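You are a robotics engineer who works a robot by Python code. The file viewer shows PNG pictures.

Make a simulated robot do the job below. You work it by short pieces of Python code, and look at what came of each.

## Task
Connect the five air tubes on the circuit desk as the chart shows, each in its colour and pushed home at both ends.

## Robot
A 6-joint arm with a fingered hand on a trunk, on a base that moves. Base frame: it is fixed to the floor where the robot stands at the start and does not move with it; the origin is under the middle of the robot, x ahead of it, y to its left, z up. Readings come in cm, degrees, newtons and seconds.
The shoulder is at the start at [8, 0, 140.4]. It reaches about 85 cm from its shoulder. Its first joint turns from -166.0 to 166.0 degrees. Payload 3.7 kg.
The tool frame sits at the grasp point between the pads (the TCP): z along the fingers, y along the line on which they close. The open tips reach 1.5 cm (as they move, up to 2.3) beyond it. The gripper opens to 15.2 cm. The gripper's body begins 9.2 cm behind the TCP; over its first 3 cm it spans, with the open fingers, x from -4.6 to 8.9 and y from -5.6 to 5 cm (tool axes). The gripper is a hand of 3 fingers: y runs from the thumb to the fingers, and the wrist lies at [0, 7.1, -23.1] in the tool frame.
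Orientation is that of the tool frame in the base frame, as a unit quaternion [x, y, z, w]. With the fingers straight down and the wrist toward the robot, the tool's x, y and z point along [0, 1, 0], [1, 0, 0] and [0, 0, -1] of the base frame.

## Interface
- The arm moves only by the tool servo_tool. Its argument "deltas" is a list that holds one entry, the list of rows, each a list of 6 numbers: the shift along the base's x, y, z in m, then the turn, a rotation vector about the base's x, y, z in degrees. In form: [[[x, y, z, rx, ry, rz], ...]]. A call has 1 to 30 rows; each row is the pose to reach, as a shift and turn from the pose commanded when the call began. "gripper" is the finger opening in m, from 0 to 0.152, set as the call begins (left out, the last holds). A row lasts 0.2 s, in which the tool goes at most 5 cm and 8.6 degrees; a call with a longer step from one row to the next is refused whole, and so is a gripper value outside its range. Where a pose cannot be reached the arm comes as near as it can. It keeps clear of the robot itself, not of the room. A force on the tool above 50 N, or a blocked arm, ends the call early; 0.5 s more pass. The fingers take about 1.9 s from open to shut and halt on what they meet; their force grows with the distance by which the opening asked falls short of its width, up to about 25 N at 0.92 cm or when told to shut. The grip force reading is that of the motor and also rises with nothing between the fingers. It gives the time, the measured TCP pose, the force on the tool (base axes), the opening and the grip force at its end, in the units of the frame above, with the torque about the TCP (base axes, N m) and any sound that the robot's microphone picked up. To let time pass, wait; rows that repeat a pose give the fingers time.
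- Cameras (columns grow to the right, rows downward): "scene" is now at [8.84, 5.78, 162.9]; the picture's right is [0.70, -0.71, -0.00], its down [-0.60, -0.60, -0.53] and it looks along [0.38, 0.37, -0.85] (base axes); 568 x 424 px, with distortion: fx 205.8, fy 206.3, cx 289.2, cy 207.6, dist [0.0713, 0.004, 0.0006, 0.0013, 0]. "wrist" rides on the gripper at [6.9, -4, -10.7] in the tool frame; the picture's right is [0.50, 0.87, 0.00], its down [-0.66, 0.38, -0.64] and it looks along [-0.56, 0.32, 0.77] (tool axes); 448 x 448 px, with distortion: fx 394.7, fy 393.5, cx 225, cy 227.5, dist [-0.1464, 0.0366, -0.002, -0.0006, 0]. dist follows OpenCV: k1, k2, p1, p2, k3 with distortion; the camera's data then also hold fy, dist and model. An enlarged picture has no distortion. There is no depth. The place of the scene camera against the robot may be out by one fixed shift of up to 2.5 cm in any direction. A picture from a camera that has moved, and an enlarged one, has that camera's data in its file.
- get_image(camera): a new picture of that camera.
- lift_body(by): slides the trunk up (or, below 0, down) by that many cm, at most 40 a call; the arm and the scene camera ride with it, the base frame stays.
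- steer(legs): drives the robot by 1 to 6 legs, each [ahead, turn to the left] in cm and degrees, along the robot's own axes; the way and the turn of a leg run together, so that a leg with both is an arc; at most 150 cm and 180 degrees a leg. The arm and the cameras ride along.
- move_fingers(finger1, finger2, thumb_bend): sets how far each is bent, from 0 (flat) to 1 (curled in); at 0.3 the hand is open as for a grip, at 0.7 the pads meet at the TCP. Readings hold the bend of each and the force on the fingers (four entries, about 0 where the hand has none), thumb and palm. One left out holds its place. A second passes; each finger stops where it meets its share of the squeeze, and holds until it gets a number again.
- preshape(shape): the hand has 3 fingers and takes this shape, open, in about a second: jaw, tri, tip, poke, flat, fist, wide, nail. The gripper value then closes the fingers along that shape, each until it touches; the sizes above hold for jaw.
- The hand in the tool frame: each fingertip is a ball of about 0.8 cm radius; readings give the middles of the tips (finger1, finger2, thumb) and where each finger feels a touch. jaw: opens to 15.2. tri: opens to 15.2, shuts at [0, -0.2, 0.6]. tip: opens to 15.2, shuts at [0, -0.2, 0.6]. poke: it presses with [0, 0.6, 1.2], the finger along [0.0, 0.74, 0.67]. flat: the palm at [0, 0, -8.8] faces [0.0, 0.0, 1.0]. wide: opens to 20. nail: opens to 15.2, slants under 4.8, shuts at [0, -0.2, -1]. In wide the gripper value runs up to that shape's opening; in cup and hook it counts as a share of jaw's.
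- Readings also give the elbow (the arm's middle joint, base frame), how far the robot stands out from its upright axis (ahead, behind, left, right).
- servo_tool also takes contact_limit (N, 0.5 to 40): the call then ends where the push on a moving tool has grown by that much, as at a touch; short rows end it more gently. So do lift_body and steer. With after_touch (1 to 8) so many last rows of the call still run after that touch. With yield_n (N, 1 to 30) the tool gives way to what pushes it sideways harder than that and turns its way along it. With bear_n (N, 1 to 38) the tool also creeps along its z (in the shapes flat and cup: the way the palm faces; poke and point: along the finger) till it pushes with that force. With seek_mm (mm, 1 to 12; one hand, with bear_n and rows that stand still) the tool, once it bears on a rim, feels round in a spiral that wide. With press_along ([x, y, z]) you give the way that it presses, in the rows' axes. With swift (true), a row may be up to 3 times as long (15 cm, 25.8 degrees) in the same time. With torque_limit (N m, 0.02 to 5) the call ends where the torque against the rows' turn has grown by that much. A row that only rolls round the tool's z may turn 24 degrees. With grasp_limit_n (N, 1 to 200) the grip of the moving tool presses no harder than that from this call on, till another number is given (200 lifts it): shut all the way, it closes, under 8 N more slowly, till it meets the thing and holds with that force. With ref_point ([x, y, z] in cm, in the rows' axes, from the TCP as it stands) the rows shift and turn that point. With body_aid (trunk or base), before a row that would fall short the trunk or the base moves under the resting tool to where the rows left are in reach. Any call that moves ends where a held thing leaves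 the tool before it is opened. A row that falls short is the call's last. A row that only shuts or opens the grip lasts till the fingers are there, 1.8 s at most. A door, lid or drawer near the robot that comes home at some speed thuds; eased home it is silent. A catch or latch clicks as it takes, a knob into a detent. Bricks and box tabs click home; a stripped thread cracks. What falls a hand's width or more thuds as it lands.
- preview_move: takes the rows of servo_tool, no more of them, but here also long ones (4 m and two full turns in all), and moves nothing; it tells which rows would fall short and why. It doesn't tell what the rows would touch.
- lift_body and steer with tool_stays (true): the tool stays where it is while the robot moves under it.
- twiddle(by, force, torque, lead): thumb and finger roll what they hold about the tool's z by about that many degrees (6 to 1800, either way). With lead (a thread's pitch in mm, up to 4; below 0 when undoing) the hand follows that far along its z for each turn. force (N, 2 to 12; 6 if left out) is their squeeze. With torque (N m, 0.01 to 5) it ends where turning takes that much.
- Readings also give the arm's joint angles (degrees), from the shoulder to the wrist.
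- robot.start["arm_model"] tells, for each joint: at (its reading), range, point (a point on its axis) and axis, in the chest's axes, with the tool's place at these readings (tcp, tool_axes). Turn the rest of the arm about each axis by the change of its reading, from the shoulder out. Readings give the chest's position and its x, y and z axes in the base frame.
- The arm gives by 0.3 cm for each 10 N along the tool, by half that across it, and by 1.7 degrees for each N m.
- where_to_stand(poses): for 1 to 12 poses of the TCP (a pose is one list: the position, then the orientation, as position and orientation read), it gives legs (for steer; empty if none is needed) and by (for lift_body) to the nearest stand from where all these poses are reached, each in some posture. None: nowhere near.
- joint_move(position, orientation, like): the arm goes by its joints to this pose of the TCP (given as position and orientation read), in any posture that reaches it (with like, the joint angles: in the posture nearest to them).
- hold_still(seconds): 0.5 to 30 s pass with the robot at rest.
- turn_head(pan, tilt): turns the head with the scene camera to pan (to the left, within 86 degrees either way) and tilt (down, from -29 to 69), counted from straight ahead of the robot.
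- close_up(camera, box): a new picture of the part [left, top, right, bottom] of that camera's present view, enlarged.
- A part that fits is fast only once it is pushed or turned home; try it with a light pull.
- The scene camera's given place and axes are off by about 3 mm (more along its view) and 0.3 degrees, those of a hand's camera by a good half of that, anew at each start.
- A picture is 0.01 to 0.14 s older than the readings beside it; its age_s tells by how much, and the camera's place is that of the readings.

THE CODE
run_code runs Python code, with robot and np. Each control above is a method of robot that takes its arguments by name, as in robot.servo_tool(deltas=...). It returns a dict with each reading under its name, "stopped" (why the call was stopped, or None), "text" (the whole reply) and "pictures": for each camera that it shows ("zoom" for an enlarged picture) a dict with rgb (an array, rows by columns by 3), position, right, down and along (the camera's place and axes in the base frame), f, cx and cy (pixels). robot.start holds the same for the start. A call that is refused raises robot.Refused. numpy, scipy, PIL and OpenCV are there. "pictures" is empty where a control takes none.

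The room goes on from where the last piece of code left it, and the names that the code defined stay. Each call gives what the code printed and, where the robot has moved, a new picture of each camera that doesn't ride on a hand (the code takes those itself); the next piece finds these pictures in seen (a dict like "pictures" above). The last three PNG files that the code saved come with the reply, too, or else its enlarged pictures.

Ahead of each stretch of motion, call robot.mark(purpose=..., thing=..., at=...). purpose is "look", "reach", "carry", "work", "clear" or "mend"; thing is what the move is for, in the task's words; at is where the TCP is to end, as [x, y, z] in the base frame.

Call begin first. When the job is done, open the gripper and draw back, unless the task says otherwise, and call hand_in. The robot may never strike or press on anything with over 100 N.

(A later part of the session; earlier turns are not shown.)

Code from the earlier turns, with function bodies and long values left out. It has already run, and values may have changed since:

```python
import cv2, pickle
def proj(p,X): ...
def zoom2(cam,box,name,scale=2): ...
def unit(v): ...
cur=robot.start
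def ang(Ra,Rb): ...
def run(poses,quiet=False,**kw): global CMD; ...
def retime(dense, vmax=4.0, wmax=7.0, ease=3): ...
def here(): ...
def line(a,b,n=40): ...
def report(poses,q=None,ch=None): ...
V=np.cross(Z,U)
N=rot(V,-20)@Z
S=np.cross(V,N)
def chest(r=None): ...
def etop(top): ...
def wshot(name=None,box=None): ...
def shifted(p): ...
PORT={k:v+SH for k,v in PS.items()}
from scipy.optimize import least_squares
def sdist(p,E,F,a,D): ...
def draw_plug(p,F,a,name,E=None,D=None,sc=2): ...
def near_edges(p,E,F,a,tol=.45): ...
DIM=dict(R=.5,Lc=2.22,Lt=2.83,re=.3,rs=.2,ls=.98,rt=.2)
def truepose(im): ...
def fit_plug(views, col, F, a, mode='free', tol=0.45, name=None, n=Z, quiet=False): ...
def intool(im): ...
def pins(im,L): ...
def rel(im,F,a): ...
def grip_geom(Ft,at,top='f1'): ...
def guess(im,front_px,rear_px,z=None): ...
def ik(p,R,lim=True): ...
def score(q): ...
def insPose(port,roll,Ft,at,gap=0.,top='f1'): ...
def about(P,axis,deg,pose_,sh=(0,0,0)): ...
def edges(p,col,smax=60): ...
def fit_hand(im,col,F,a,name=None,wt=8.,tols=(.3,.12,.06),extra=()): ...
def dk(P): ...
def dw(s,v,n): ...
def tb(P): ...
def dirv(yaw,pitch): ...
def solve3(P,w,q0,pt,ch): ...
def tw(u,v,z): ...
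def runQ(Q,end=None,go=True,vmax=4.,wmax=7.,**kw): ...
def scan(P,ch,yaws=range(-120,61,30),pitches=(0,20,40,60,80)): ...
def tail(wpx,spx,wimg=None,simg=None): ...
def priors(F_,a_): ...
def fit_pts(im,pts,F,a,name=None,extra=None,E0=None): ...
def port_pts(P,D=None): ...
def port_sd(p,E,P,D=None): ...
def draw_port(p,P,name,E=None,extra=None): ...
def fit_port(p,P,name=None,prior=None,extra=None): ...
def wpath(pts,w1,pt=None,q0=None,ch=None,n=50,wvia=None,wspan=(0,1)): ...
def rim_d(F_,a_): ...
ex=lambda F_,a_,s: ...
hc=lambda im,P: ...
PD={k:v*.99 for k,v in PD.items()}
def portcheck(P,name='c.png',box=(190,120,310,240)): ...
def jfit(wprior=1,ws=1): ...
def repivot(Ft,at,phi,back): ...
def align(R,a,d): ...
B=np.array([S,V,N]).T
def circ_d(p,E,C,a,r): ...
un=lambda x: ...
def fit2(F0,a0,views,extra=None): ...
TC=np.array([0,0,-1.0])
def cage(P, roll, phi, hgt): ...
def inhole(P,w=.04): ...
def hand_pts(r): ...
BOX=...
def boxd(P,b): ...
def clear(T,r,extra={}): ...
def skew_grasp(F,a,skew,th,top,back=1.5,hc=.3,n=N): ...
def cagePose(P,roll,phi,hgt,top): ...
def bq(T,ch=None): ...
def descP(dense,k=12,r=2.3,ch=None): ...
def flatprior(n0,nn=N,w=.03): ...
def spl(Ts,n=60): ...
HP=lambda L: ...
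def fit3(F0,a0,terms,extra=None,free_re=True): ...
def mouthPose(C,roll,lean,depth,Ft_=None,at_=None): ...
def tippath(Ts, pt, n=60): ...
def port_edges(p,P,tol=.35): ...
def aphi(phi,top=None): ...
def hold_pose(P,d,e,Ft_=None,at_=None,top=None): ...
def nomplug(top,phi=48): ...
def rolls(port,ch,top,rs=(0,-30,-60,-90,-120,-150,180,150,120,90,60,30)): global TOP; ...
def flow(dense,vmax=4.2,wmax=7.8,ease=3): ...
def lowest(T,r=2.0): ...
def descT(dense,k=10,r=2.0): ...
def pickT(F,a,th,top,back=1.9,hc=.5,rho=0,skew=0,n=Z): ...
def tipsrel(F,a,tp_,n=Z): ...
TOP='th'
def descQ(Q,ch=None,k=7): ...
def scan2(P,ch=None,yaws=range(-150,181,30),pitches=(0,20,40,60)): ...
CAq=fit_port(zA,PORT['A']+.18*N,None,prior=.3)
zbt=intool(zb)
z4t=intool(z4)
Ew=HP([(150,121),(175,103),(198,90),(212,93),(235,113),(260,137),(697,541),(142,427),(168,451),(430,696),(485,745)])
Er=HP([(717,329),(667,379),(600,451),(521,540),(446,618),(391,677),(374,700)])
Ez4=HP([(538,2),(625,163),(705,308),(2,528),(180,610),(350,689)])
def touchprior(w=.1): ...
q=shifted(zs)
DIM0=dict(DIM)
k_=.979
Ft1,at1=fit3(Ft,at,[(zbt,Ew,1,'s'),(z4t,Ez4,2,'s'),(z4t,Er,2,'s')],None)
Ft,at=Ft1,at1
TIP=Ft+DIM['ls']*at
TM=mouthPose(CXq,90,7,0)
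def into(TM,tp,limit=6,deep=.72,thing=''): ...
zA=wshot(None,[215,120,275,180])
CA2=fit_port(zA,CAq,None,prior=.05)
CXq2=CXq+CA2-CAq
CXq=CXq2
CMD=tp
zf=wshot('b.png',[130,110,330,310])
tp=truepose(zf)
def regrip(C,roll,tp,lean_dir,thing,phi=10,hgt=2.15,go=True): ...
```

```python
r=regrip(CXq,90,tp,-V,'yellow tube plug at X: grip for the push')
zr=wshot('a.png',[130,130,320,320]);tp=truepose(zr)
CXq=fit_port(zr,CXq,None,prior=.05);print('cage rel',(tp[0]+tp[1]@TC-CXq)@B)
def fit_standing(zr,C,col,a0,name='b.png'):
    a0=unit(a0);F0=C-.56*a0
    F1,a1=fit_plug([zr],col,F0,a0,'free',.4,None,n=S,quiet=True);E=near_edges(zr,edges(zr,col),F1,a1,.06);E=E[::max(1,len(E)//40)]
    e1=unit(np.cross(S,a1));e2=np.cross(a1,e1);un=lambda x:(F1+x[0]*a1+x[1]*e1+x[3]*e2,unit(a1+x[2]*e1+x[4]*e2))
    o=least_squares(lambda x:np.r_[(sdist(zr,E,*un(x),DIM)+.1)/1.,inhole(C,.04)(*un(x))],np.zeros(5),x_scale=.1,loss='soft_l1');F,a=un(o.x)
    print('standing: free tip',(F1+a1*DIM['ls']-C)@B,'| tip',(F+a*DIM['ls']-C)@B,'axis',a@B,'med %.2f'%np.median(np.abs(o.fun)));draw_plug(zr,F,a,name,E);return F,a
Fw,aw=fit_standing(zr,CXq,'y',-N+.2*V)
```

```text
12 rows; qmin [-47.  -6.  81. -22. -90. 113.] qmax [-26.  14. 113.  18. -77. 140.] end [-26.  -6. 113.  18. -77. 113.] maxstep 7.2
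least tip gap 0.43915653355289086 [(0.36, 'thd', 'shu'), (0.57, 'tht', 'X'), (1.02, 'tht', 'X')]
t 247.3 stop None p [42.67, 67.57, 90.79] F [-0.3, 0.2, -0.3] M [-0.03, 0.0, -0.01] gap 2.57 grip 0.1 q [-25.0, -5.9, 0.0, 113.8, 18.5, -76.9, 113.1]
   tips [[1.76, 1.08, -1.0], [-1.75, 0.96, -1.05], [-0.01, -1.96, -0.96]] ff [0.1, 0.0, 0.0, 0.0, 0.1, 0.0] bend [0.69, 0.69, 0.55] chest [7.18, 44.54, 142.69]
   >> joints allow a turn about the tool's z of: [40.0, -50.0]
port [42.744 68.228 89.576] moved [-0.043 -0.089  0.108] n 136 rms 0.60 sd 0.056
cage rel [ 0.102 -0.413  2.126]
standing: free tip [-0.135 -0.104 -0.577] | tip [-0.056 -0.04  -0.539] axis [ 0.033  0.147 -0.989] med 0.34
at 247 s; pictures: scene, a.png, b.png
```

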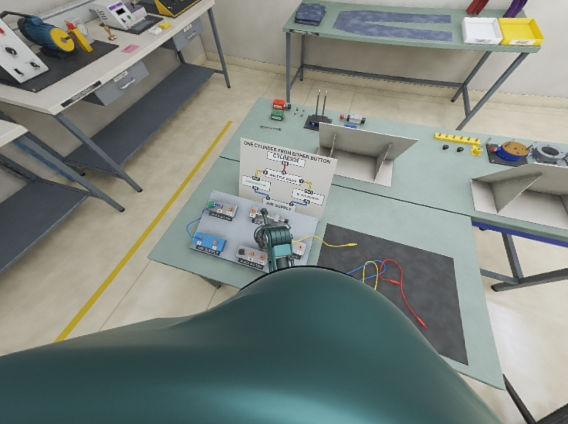

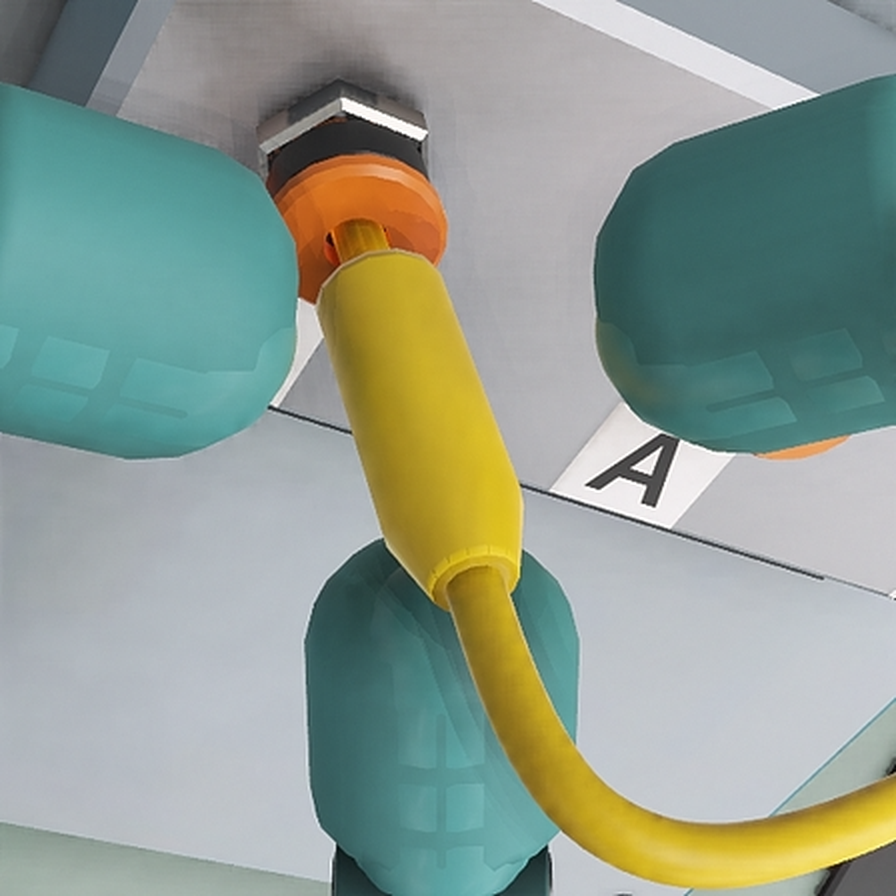

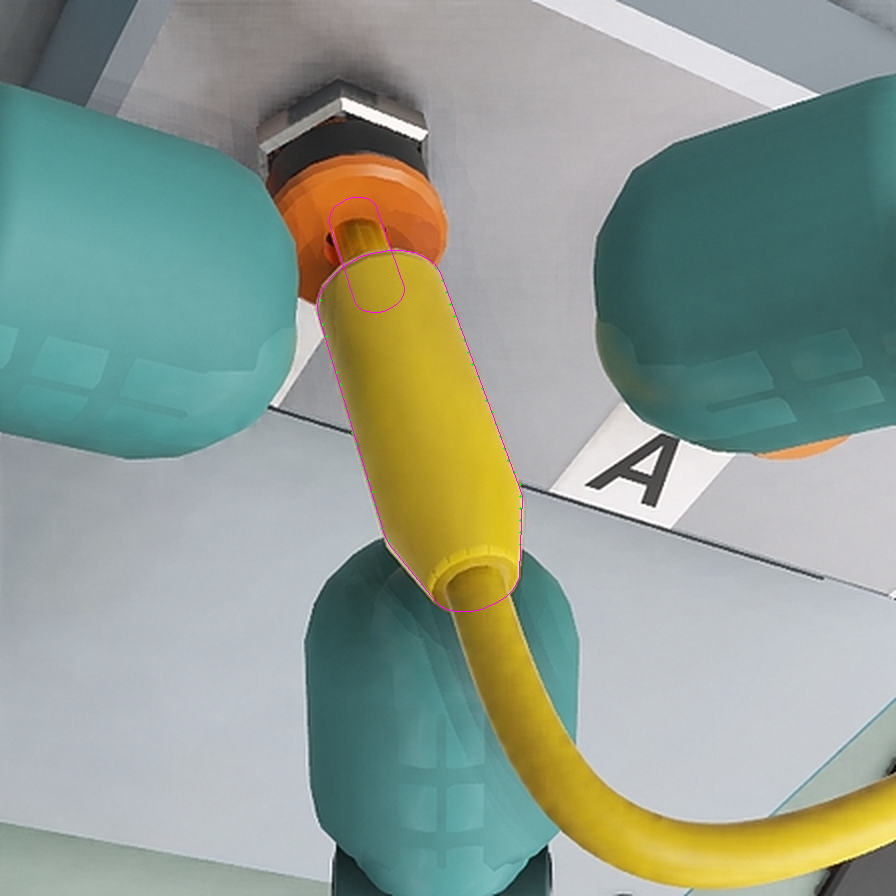

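```python
def home(Fw,aw,C,tp,name,comp=np.zeros(3),force=23):
    global CMD
    CMD=tp
    T2=(Fw-1.62*aw-tp[1]@TC,tp[1]);print('centre by',(T2[0]-tp[0])@B)
    r=run(line(tp,T2,3)[1:]+[T2]*3,gripper=0.0,grasp_limit_n=25)
    print('F',np.array(cur['wrist_force'])@B)
    piv=C-.25*N;Qr=align(np.eye(3),aw,-N);on=Fw+aw*((piv-Fw)@N)/(aw@N)
    T3=(piv+Qr@(T2[0]-on)+comp,Qr@T2[1])
    robot.mark(purpose='work',thing='push '+name+' home',at=[float(x) for x in T3[0]-.5*N])
    r=run(line(T2,T3,4)[1:]+[T3]*6,bear_n=force,press_along=[float(x) for x in -N])
    print('F',np.array(cur['wrist_force'])@B);return r
r=home(Fw,aw,CXq,tp,'yellow tube plug in X')
zr=wshot('a.png',[180,150,280,280]);tp=truepose(zr);print('cage rel',(tp[0]+tp[1]@TC-CXq)@B)
```

```text
centre by [-0.243 -0.007 -0.115]
t 248.8 stop None p [42.3, 67.83, 90.56] F [-0.6, 3.6, -0.1] M [0.05, 0.01, 0.02] gap 0.62 grip 23.5 q [-25.5, -6.2, 0.0, 113.6, 18.4, -76.3, 113.3]
   tips [[0.98, 0.54, -1.01], [-0.81, 0.41, -1.11], [-0.03, -1.18, -0.99]] ff [16.1, 12.5, 0.1, 0.0, 16.8, 0.1] bend [0.74, 0.75, 0.6] chest [7.3, 44.8, 142.66]
   >> mean force: [-0.65, 1.72, 0.72]
   >> touch: [[0.67, 0.22, -0.89], [-0.17, 0.22, -1.01], [0.15, -0.72, -0.36]]
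   >> joints allow a turn about the tool's z of: [40.0, -60.0]
F [ 0.095  3.647 -0.141]
t 250.7 stop None p [42.48, 68.13, 90.13] F [-10.1, -0.9, 22.1] M [0.13, 0.01, 0.04] gap 0.65 grip 25.3 q [-31.2, -1.5, 0.0, 108.6, 8.9, -79.6, 120.9]
   tips [[0.91, 0.58, -1.1], [-0.87, 0.41, -1.18], [-0.03, -1.18, -0.99]] ff [27.6, 26.2, 0.1, 0.0, 30.4, 0.1] bend [0.74, 0.75, 0.6] chest [6.82, 44.43, 142.77]
   >> mean force: [-8.61, -0.88, 18.99]
   >> touch: [[0.62, 0.24, -0.67], [-0.21, 0.14, -0.66], [0.25, -0.57, -0.23]]
   >> joints allow a turn about the tool's z of: [40.0, -60.0]
F [-1.908  1.153 24.213]
cage rel [-0.129  0.3    1.581]
at 251 s; pictures: scene, a.png
```

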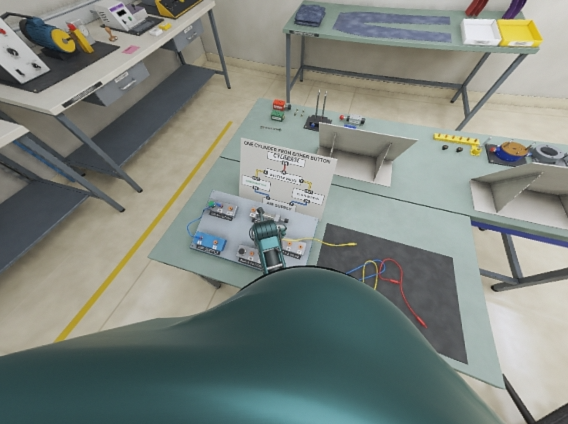

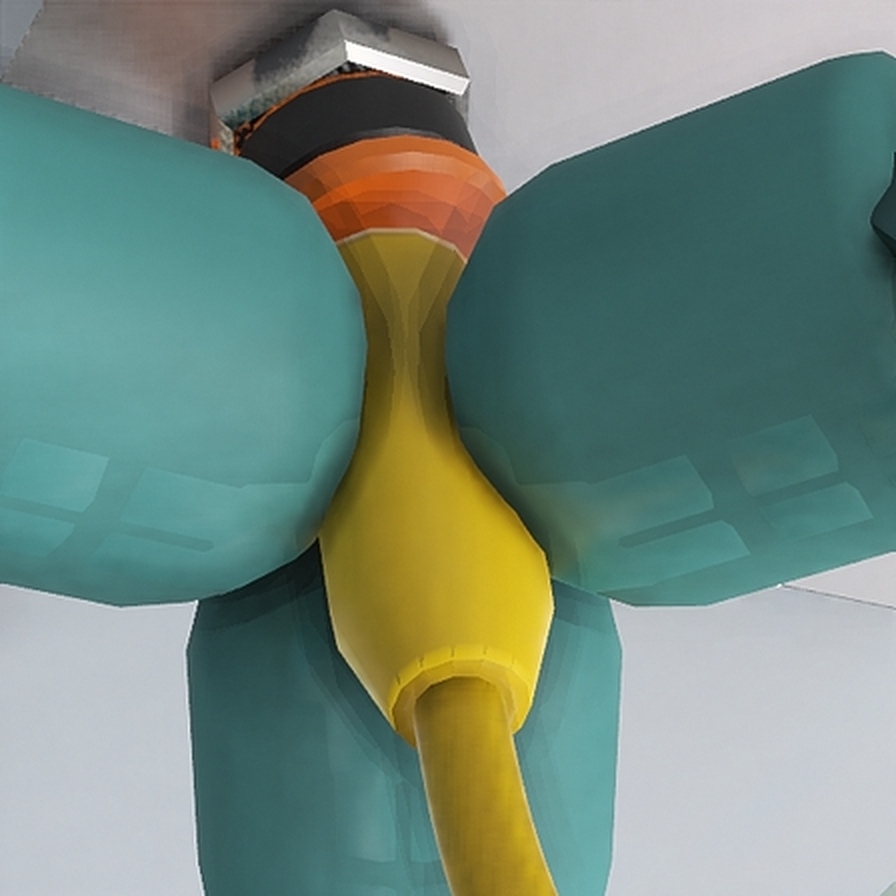

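```python
CXq=fit_port(zr,CXq,None,prior=.03)
Ew=HP([(336,241),(368,230),(416,229),(448,241),(466,260),(319,540),(328,600),(336,645),(365,686),(391,724),(412,744),(516,732),(528,717),(542,660),(554,606),(551,578)])
Fw,aw=fit2(CXq+.3*N,-N,[(zr,Ew,1,0)],inhole(CXq))
print('tip',(Fw+DIM['ls']*aw-CXq)@B,'axis',aw@B);grip_geom(tp[1].T@(Fw-tp[0]),tp[1].T@aw,'th');draw_plug(zr,Fw,aw,'a.png',Ew)
```

```text
port [42.877 68.462 89.26 ] moved [ 0.133  0.234 -0.316] n 191 rms 1.38 sd 0.099
[  0.2 -16.5   0.3  -0.1  -2.4  -0.2  -0.6   0.6  -0.1  -0.1  -0.9   0.1   0.4   0.   -0.5  -1.2   0.    0.    0.   -0.5  -3.1] sd [0.065 0.041 0.011 0.042 0.013]
tip [-0.016 -0.114 -0.155] axis [-0.056 -0.192 -0.98 ]
plug in tool [ 0.25  -0.324  0.103] [-0.035 -0.114  0.993] phi 6.9 lat 0.25 yaw -2.0
   f1 (fwd,lat,up) [-1.321  0.617 -0.758]
   f2 (fwd,lat,up) [-1.319 -1.164 -0.587]
   th (fwd,lat,up) [-0.978 -0.318  0.975]
   touch f1 [-0.845  0.342 -0.47 ]
   touch f2 [-0.795 -0.487 -0.375]
   touch th [-0.303 -0.012  0.283]
at 251 s; pictures: a.png
```

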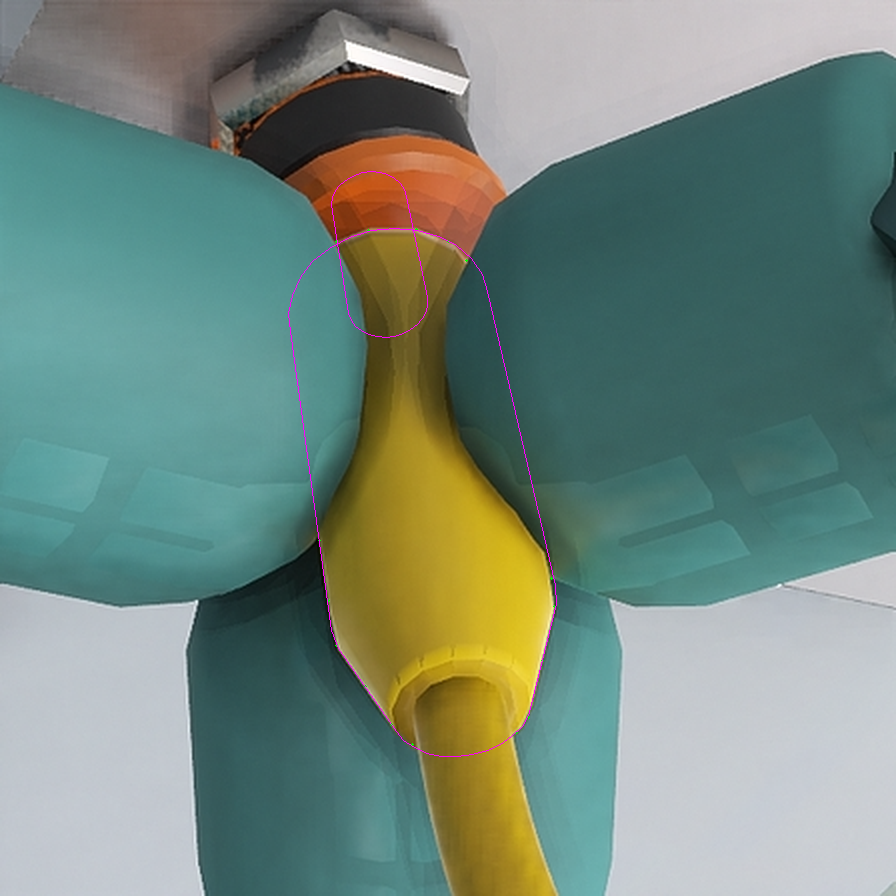

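```python
CXq=CXq-np.array([.133,.234,-.316])
CMD=tp
Qr=align(np.eye(3),aw,-N);G=tp[0]+tp[1]@TC
G1=CXq+((G-CXq)@N)*N-.03*S-.0*V
T1=(G1-Qr@tp[1]@TC,Qr@tp[1]);print((G1-G)@B)
r=run(tippath([tp,T1],TC,5)[1:]+[T1]*4,bear_n=24,press_along=[float(x) for x in -N])
print('F',np.array(cur['wrist_force'])@B)
zr=wshot('a.png',[180,150,280,280]);tp=truepose(zr);print('cage rel',(tp[0]+tp[1]@TC-CXq)@B)
```

```text
[ 0.099 -0.3   -0.   ]
t 252.5 stop None p [42.59, 67.9, 89.73] F [-12.1, -2.3, 21.2] M [0.09, -0.02, 0.05] gap 0.74 grip 25.3 q [-23.6, -7.2, 0.0, 111.6, 21.9, -71.7, 109.3]
   tips [[0.91, 0.58, -1.1], [-0.83, 0.53, -1.17], [-0.03, -1.18, -0.99]] ff [27.4, 27.0, 0.1, 0.0, 29.0, 0.0] bend [0.74, 0.75, 0.6] chest [6.68, 44.32, 142.68]
   >> mean force: [-11.95, -1.8, 18.46]
   >> touch: [[0.52, 0.13, -0.68], [-0.21, 0.17, -0.58], [0.2, -0.57, -0.34]]
   >> joints allow a turn about the tool's z of: [40.0, -70.0]
   >> heard: snap
F [-4.322  0.184 24.134]
cage rel [-0.126 -0.058  1.158]
at 253 s; pictures: scene, a.png
```

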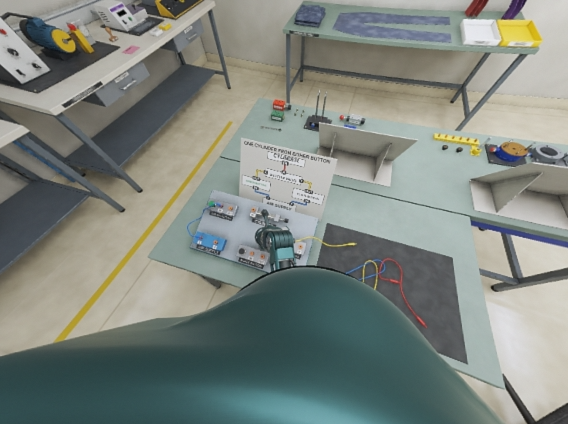

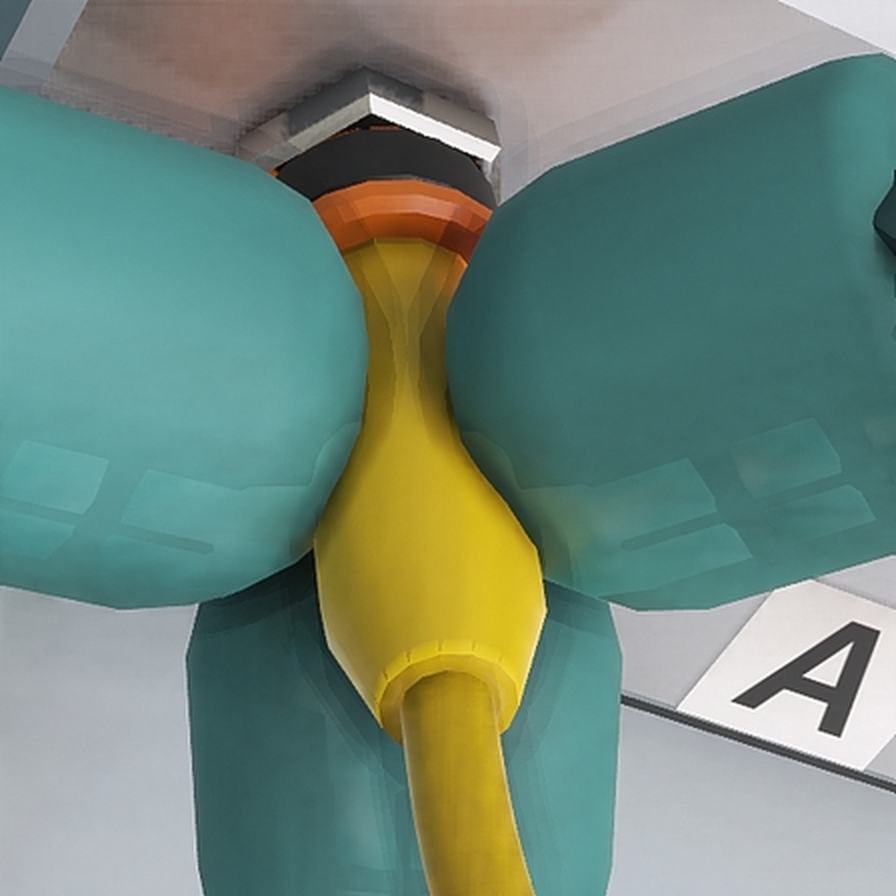

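```python
def pull(tp,name,d=2.3,sh=np.zeros(3)):
    global CMD
    CMD=tp;T=(tp[0]+d*N+sh,tp[1])
    robot.mark(purpose='work',thing='light pull on '+name,at=[float(x) for x in tp[0]])
    r=run(line(tp,T,7)[1:]+[T]*2,grasp_limit_n=14);print('F',np.array(cur['wrist_force'])@B)
    z_=wshot('a.png',[180,150,280,280]);t2=truepose(z_);print('moved',(t2[0]-tp[0])@B)
    CMD=(t2[0]-.08*(np.array(cur['wrist_force'])@N)*N,t2[1]);return t2
tp=pull(tp,'yellow tube plug in X',2.4)
DONE=['gIN','s1','X']
zs=zoom2('scene',[290,205,400,295],'b.png');q=shifted(zs)
BOX['grn']=(17.5,22.1,35.5,48.4,3.05);BOX['cyl']=(19.4,24.2,8,29.5,3.1)
def plugnom(top,phi=57):
    a=aphi(phi,top);return .41*etop(top)+np.array([0,0,-.03]),a
def rolls(port,tzs,top,rs,phi=57,ch_=None):
    global TOP
    old=TOP;TOP=top;Fm,am=plugnom(top,phi);c_=ch_ or chest()
    for ro in rs:
        T=mouthPose(PORT[port]+.15*N,ro,7,.45,Fm,am);o=[]
        for tz in tzs:
            ch=(np.r_[c_[0][:2],tz],c_[1]);b=bq(T,ch);b2=bq((T[0]+2.5*N,T[1]),ch);c=bq(cagePose(PORT[port]+.15*N,ro,5,2,top),ch)
            if b and c and b2 and min(b[0],c[0],b2[0])>2 and abs(b[1][5]-c[1][5])<110: o.append(f'{tz}:{b[1]}>{c[1][2:]}')
        if o: print('  ',port,top,ro,[x for x in clear(T,1.1) if x[2]!=port][:2],*o)
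    TOP=old
for top in ('f1','th'): rolls('gOUT',(122,129,136,143),top,(20,0,-20,-70,-90,-105,-120,-135,180))
```

```text
t 254.6 stop None p [42.55, 67.69, 91.18] F [-0.4, 0.8, -0.4] M [-0.02, -0.01, 0.03] gap 0.55 grip 10.0 q [-24.0, -7.5, 0.0, 115.4, 21.0, -75.0, 111.2]
   tips [[0.97, 0.51, -1.03], [-0.78, 0.53, -1.14], [-0.03, -1.18, -0.99]] ff [11.1, 10.3, 0.0, 0.0, 11.4, 0.0] bend [0.74, 0.75, 0.61] chest [7.29, 44.4, 142.78]
   >> mean force: [0.29, 1.42, -1.46]
   >> touch: [[0.56, 0.16, -0.92], [-0.28, 0.11, -0.79], [0.15, -0.57, -0.71]]
   >> joints allow a turn about the tool's z of: [40.0, -60.0]
   >> heard: pop
F [-0.354  0.864 -0.297]
moved [ 0.292 -0.085  1.312]
   gOUT f1 -20 [(0.26, 'f1k', 'grn')] 122:(-27, 56, 51, 66, -97, 130)>(94, 25, -100, 131) 129:(-27, 55, 37, 65, -91, 117)>(89, 24, -90, 126)
   gOUT f1 -105 [(0.29, 'f1k', 'grn')] 122:(-41, 9, 115, -9, -33, -142)>(101, -36, -83, -153) 129:(-41, 5, 103, -17, -18, -134)>(95, -38, -73, -145)
   gOUT f1 -120 [(0.12, 'f1k', 'grn')] 122:(-50, 8, 113, -51, -38, -103)>(97, -47, -87, -138) 129:(-50, 5, 101, -70, -30, -80)>(91, -48, -79, -129) 136:(-50, 5, 86, -97, -29, -49)>(81, -51, -70, -119) 143:(-50, 8, 65, -123, -35, -19)>(67, -57, -61, -106)
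   gOUT f1 -135 [(0.22, 'f1k', 'grn')] 122:(-58, 11, 107, -75, -53, -80)>(92, -56, -93, -124) 129:(-58, 8, 94, -87, -51, -62)>(86, -56, -86, -114) 136:(-58, 9, 78, -99, -52, -42)>(75, -57, -79, -103) 143:(-58, 14, 55, -112, -57, -21)>(60, -61, -71, -90)
   gOUT f1 180 [(-0.1, 'f2k', 'gIN'), (0.22, 'f1k', 'grn')] 129:(-69, 35, 50, -91, -105, -31)>(65, -60, -111, -73)
   gOUT th 0 [(-0.1, 'f2k', 'gIN'), (0.33, 'f2l', 'gIN')] 122:(-40, 66, 42, -7, -100, -139)>(90, -44, -93, -141) 129:(-40, 64, 31, -7, -88, -137)>(85, -44, -85, -133)
   gOUT th -20 [(0.26, 'thk', 'grn')] 129:(-37, 53, 56, -4, -98, -122)>(80, -51, -93, -114) 136:(-37, 51, 43, -4, -84, -121)>(70, -51, -85, -104)
   gOUT th -70 [(0.23, 'thk', 'grn')] 136:(-36, 28, 82, -3, -92, -74)>(54, -46, -108, -58) 143:(-36, 27, 69, -3, -77, -73)>(32, -43, -94, -44)
   gOUT th 180 [(-0.1, 'f1k', 'gIN'), (0.22, 'thk', 'grn')] 143:(-62, 27, 56, -28, -71, 71)>(42, 11, -97, 49)
at 255 s; pictures: scene, a.png, b.png
```

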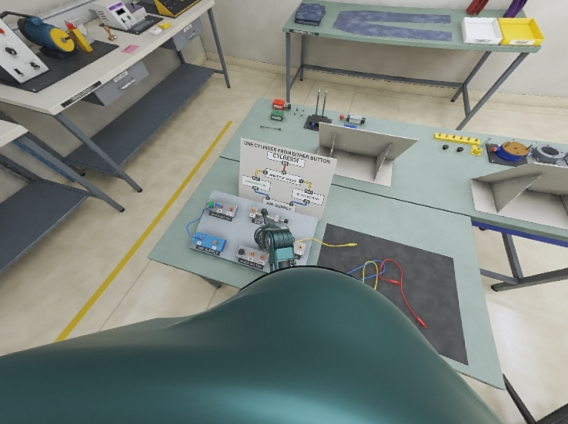

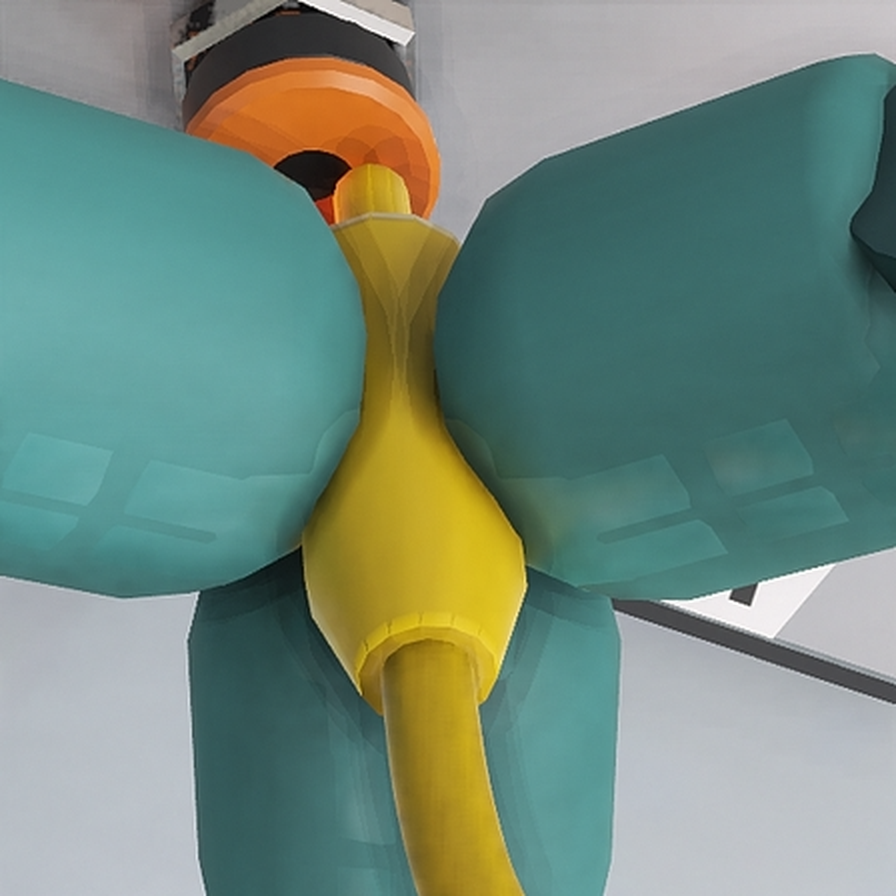

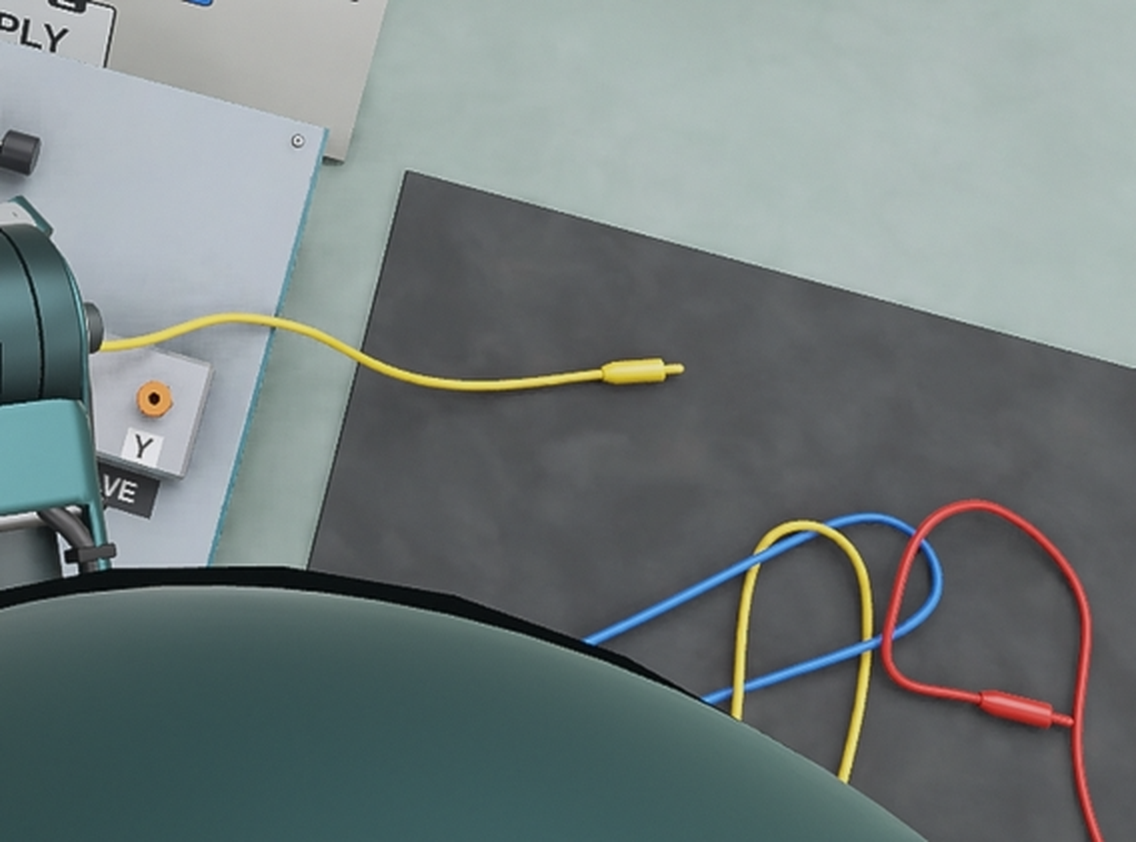

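```python
DONE=['gIN','s1']
zr=wshot('c.png',[180,140,280,280]);tp=truepose(zr);CMD=tp
zc=wshot(None,[185,135,255,205])
```

```text
at 255 s; pictures: c.png
```

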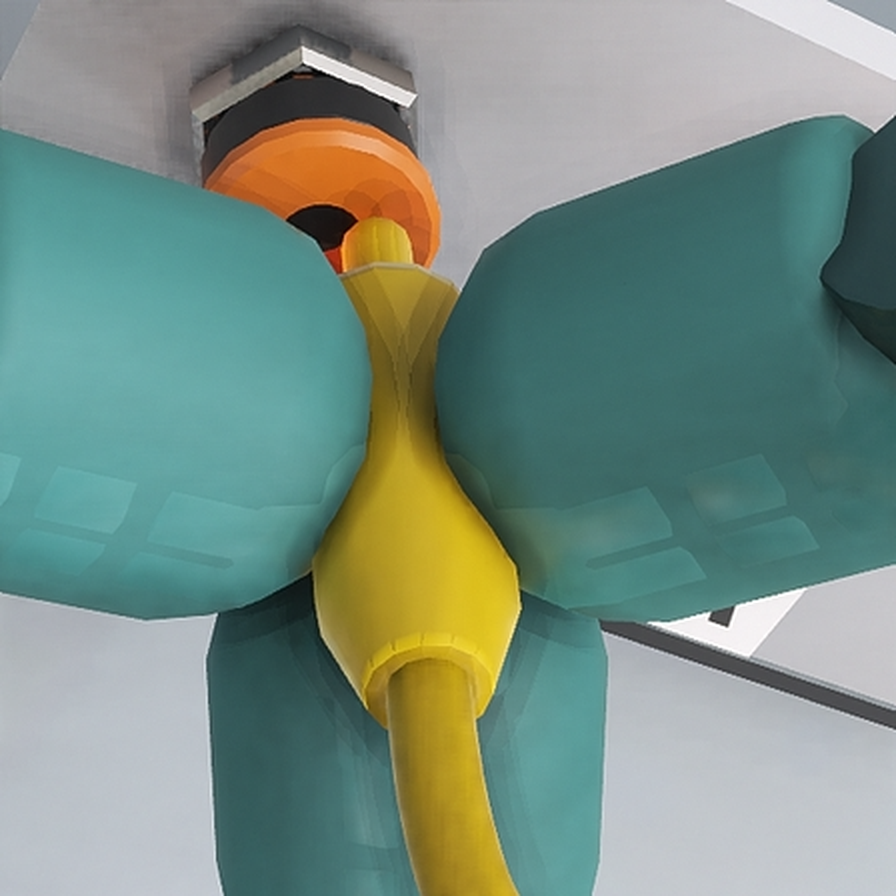

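```python
def port_edges(p,P,tol=.35):
    hsv=cv2.cvtColor(cv2.GaussianBlur(p['rgb'],(0,0),.6),cv2.COLOR_RGB2HSV).astype(int);H_,S_,V_=hsv[...,0],hsv[...,1],hsv[...,2]
    m=((H_>=4)&(H_<=20)&(S_>85)&(V_>75)).astype(np.uint8);m=cv2.morphologyEx(m,cv2.MORPH_CLOSE,np.ones((3,3),np.uint8))
    bg=(S_<50)|((V_<50)&~((H_>70)&(H_<100)&(S_>70)))
    if abs(dk(P)[0]-5.2)<2 and dk(P)[1]>34: bg|=(H_>=101)&(H_<=125)
    cs=cv2.findContours(m,cv2.RETR_EXTERNAL,cv2.CHAIN_APPROX_NONE)[0];E=np.vstack([c[:,0] for c in cs if len(c)>20]).astype(float);Hh,Ww=m.shape
    d=E-proj(p,P-.1*N)[0];d/=np.linalg.norm(d,axis=1)[:,None];ok=np.ones(len(E),bool)
    for k in (3,5):
        o=np.round(E+k*d).astype(int);ok&=(o[:,0]>=0)&(o[:,1]>=0)&(o[:,0]<Ww)&(o[:,1]<Hh);o=np.clip(o,0,[Ww-1,Hh-1]);ok&=bg[o[:,1],o[:,0]]
    E=E[ok];s=p['f']/((P-p['position'])@p['along']);return E[np.abs(port_sd(p,E,P))<tol*s]
CXq=fit_port(zc,CXq,'b.png',prior=.15);print(dk(CXq))
Ew=HP([(343,273),(368,265),(414,264),(445,276),(458,287),(314,570),(320,632),(345,672),(368,711),(386,727),(478,718),(490,698),(505,660),(521,612),(519,575),(343,255),(346,232),(361,220),(392,219),(405,230),(412,257)])
Fw,aw=fit3(CXq+1.3*N+.2*S,-N,[(zr,Ew,1,'s')],None)
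Ft,at=tp[1].T@(Fw-tp[0]),tp[1].T@aw;grip_geom(Ft,at,'th');TIP=Ft+DIM['ls']*at
print('tip',(Fw+DIM['ls']*aw-CXq)@B,'axis',aw@B,'ray',unit(CXq-zr['position'])@B);draw_plug(zr,Fw,aw,'a.png',Ew)
```

```text
port [42.83  68.447 89.718] moved [0.086 0.219 0.142] n 320 rms 1.42 sd 0.043
[13.142 13.806  4.445]
[  0.6 -12.1  -0.2   0.7   0.1  -1.3   0.2  -0.1   0.4  -0.    0.2  -0.7   0.3   0.2  -0.3  -0.2   0.2  -0.2  -0.3  -0.8  -0.8   0.    0.1] sd [0.1   0.068 0.012 0.035 0.005]
plug in tool [ 0.188 -0.315  0.306] [-0.035 -0.068  0.997] phi 4.4 lat 0.19 yaw -2.0
   f1 (fwd,lat,up) [-1.416  0.735 -0.731]
   f2 (fwd,lat,up) [-1.466 -1.018 -0.747]
   th (fwd,lat,up) [-1.226 -0.263  0.95 ]
   touch f1 [-1.268  0.329 -0.39 ]
   touch f2 [-1.106 -0.506 -0.351]
   touch th [-0.995 -0.073  0.323]
tip [ 0.216 -0.237  0.091] axis [-0.01  -0.056 -0.998] ray [-0.471 -0.335 -0.816]
at 255 s; pictures: b.png, a.png
```

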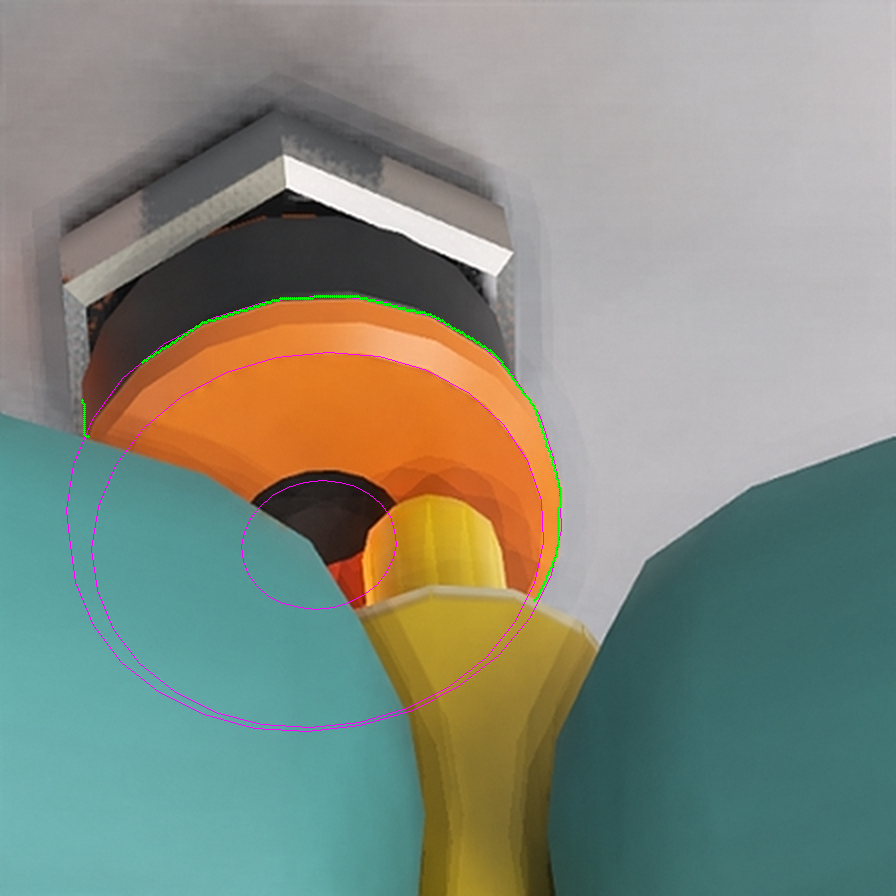

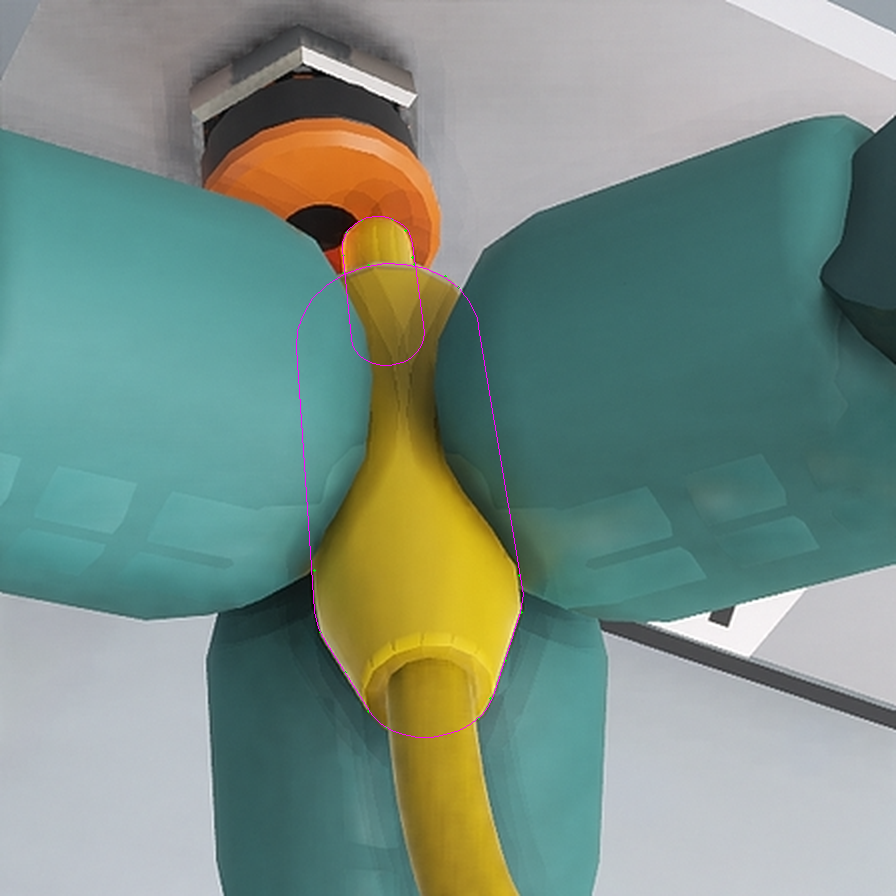

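```python
import inspect
print(DIM,PD,PORT,TC,TOP,TIP,Ft,at,CXq)
z=wshot('a.png',[180,140,280,280]);w=wshot('b.png')
```

```text
{'R': 0.4895, 'Lc': 2.1733800000000003, 'Lt': 2.77057, 're': 0.29369999999999996, 'rs': 0.1958, 'ls': 0.9594199999999999, 'rt': 0.1958} {'R': np.float64(0.7032940652919822), 'Rt': np.float64(0.6433150990074871), 'c': np.float64(0.05997896628449522), 'H': np.float64(0.19287694109825806)} {'gIN': array([43.701, 97.386, 91.936]), 'gOUT': array([44.613, 93.011, 91.912]), 'cIN': array([48.457, 83.855, 92.503]), 's1': array([29.219, 98.005, 86.772]), 's2': array([30.615, 91.142, 86.785]), 'bIN': array([33.83 , 75.514, 86.697]), 'bOUT': array([34.747, 71.124, 86.68 ]), 'X': array([43.017, 68.226, 89.396]), 'A': array([43.923, 63.824, 89.384]), 'Y': array([44.817, 59.405, 89.367])} [ 0.  0. -1.] th [ 0.154 -0.38   1.263] [ 0.188 -0.315  0.306] [-0.035 -0.068  0.997] [42.83  68.447 89.718]
at 255 s; pictures: a.png, b.png
```

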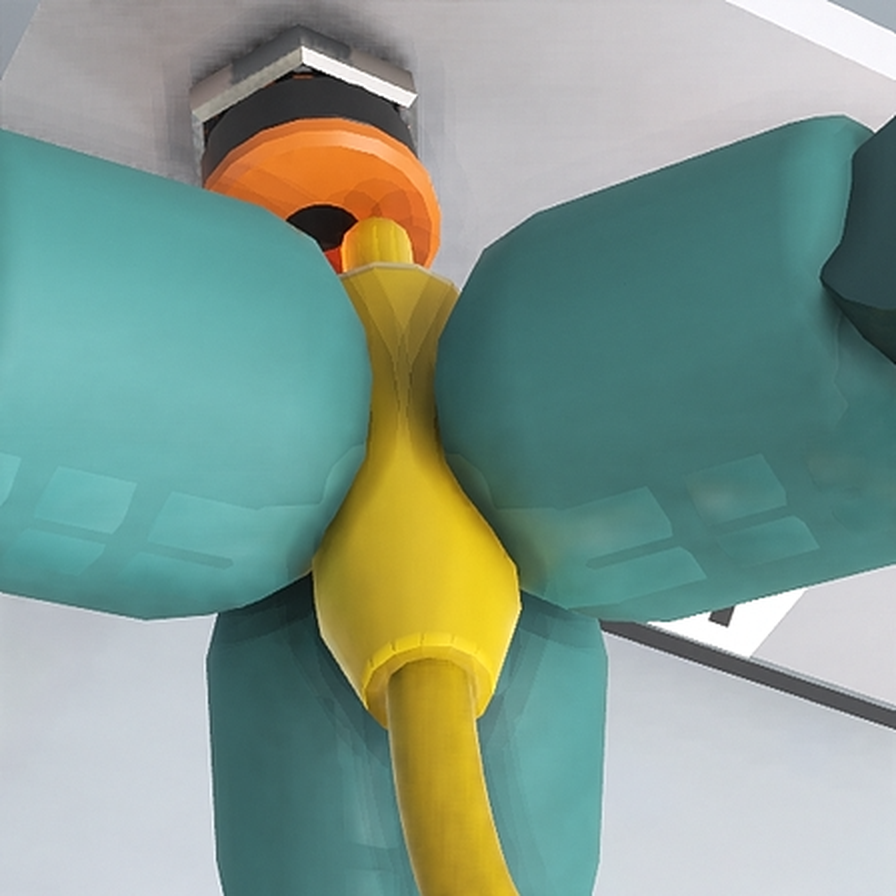

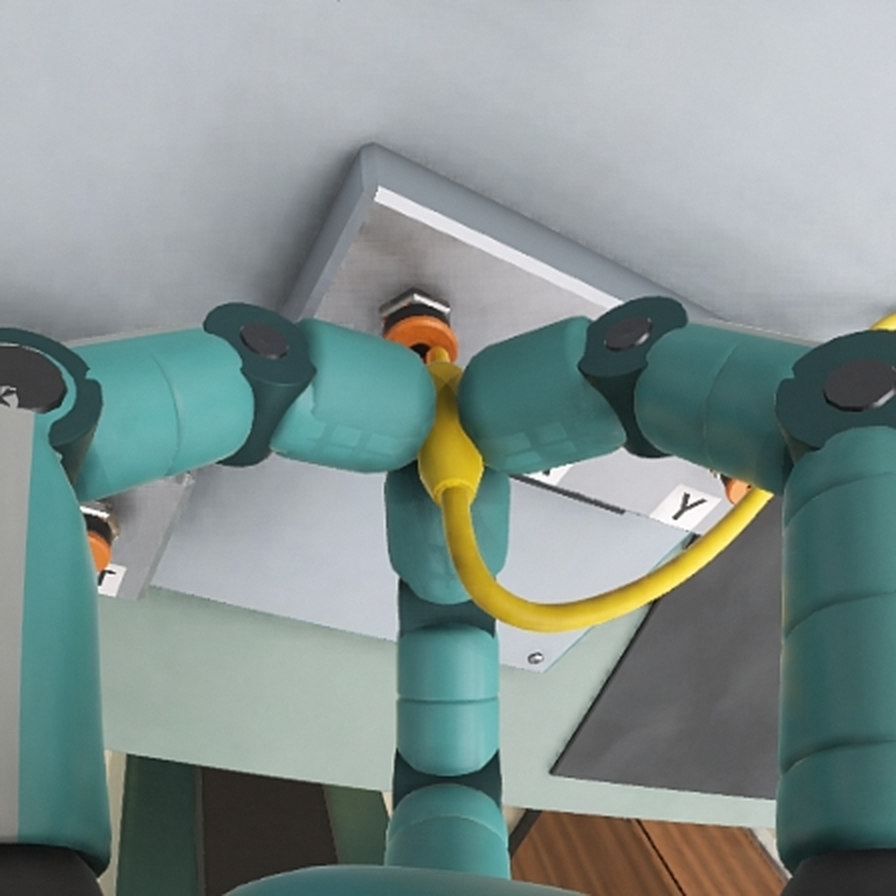

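```python
zt=intool(z);tp=truepose(z)
sil=HP([(342,252),(343,240),(352,226),(365,219),(379,217),(396,221),(408,234),(412,252),(343,273),(360,267),(378,263),(420,266),(440,275),(458,286),(314,572),(315,600),(325,640),(345,678),(521,603),(518,635),(505,672)])
rim=HP([(366,690),(380,668),(400,659),(425,655),(455,660),(478,673),(490,692)])
F1,a1=fit3(Ft,at,[(zt,sil,.7,'s'),(zt,rim,1.5,'c')])
print(F1,a1);draw_plug(zt,F1,a1,'a.png')
Cx=fit_port(z,CXq,'b.png',prior=.15)
print(dk(Cx),(tp[0]+tp[1]@(F1+DIM['ls']*a1)-Cx)@B,tp[1]@a1@B)
print(cur['wrist_force'],cur['opening'] if 'opening' in cur else cur.keys(),cur['fingertips'])
```

```text
[  0.7   0.2   0.1  -0.4  -0.8  -0.7  -1.3  -0.9   1.5 -11.  -24.1   2.8   1.6   2.1  -0.8  -0.1  -1.4   0.2  -2.    0.9   0.3   0.7   1.2   0.2  -0.7  -1.8
  -2.2  -1.7  -0.2   0.3] sd [0.085 0.034 0.005 0.049 0.007]
[ 0.168 -0.299  0.323] [-0.02  -0.078  0.997]
port [42.834 68.42  89.637] moved [ 0.003 -0.028 -0.081] n 169 rms 0.54 sd 0.065
[13.112 13.778  4.369] [ 0.242 -0.217  0.151] [ 0.005 -0.046 -0.999]
[-0.4, 0.8, -0.4] dict_keys(['stopped', 'text', 'time', 'position', 'orientation', 'wrist_force', 'mean force', 'moment', 'finger_gap', 'grasp_force', 'shape', 'bend', 'finger forces', 'fingertips', 'touch', 'joint angles', 'elbow', "joints allow a turn about the tool's z of", 'trunk travel left (down, up)', 'robot x, y, heading', 'stands out', 'chest position', 'chest axes', 'head pan, tilt', 'heard', 'pictures']) [[0.97, 0.51, -1.03], [-0.78, 0.53, -1.14], [-0.03, -1.18, -0.99]]
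at 255 s; pictures: a.png, b.png
```

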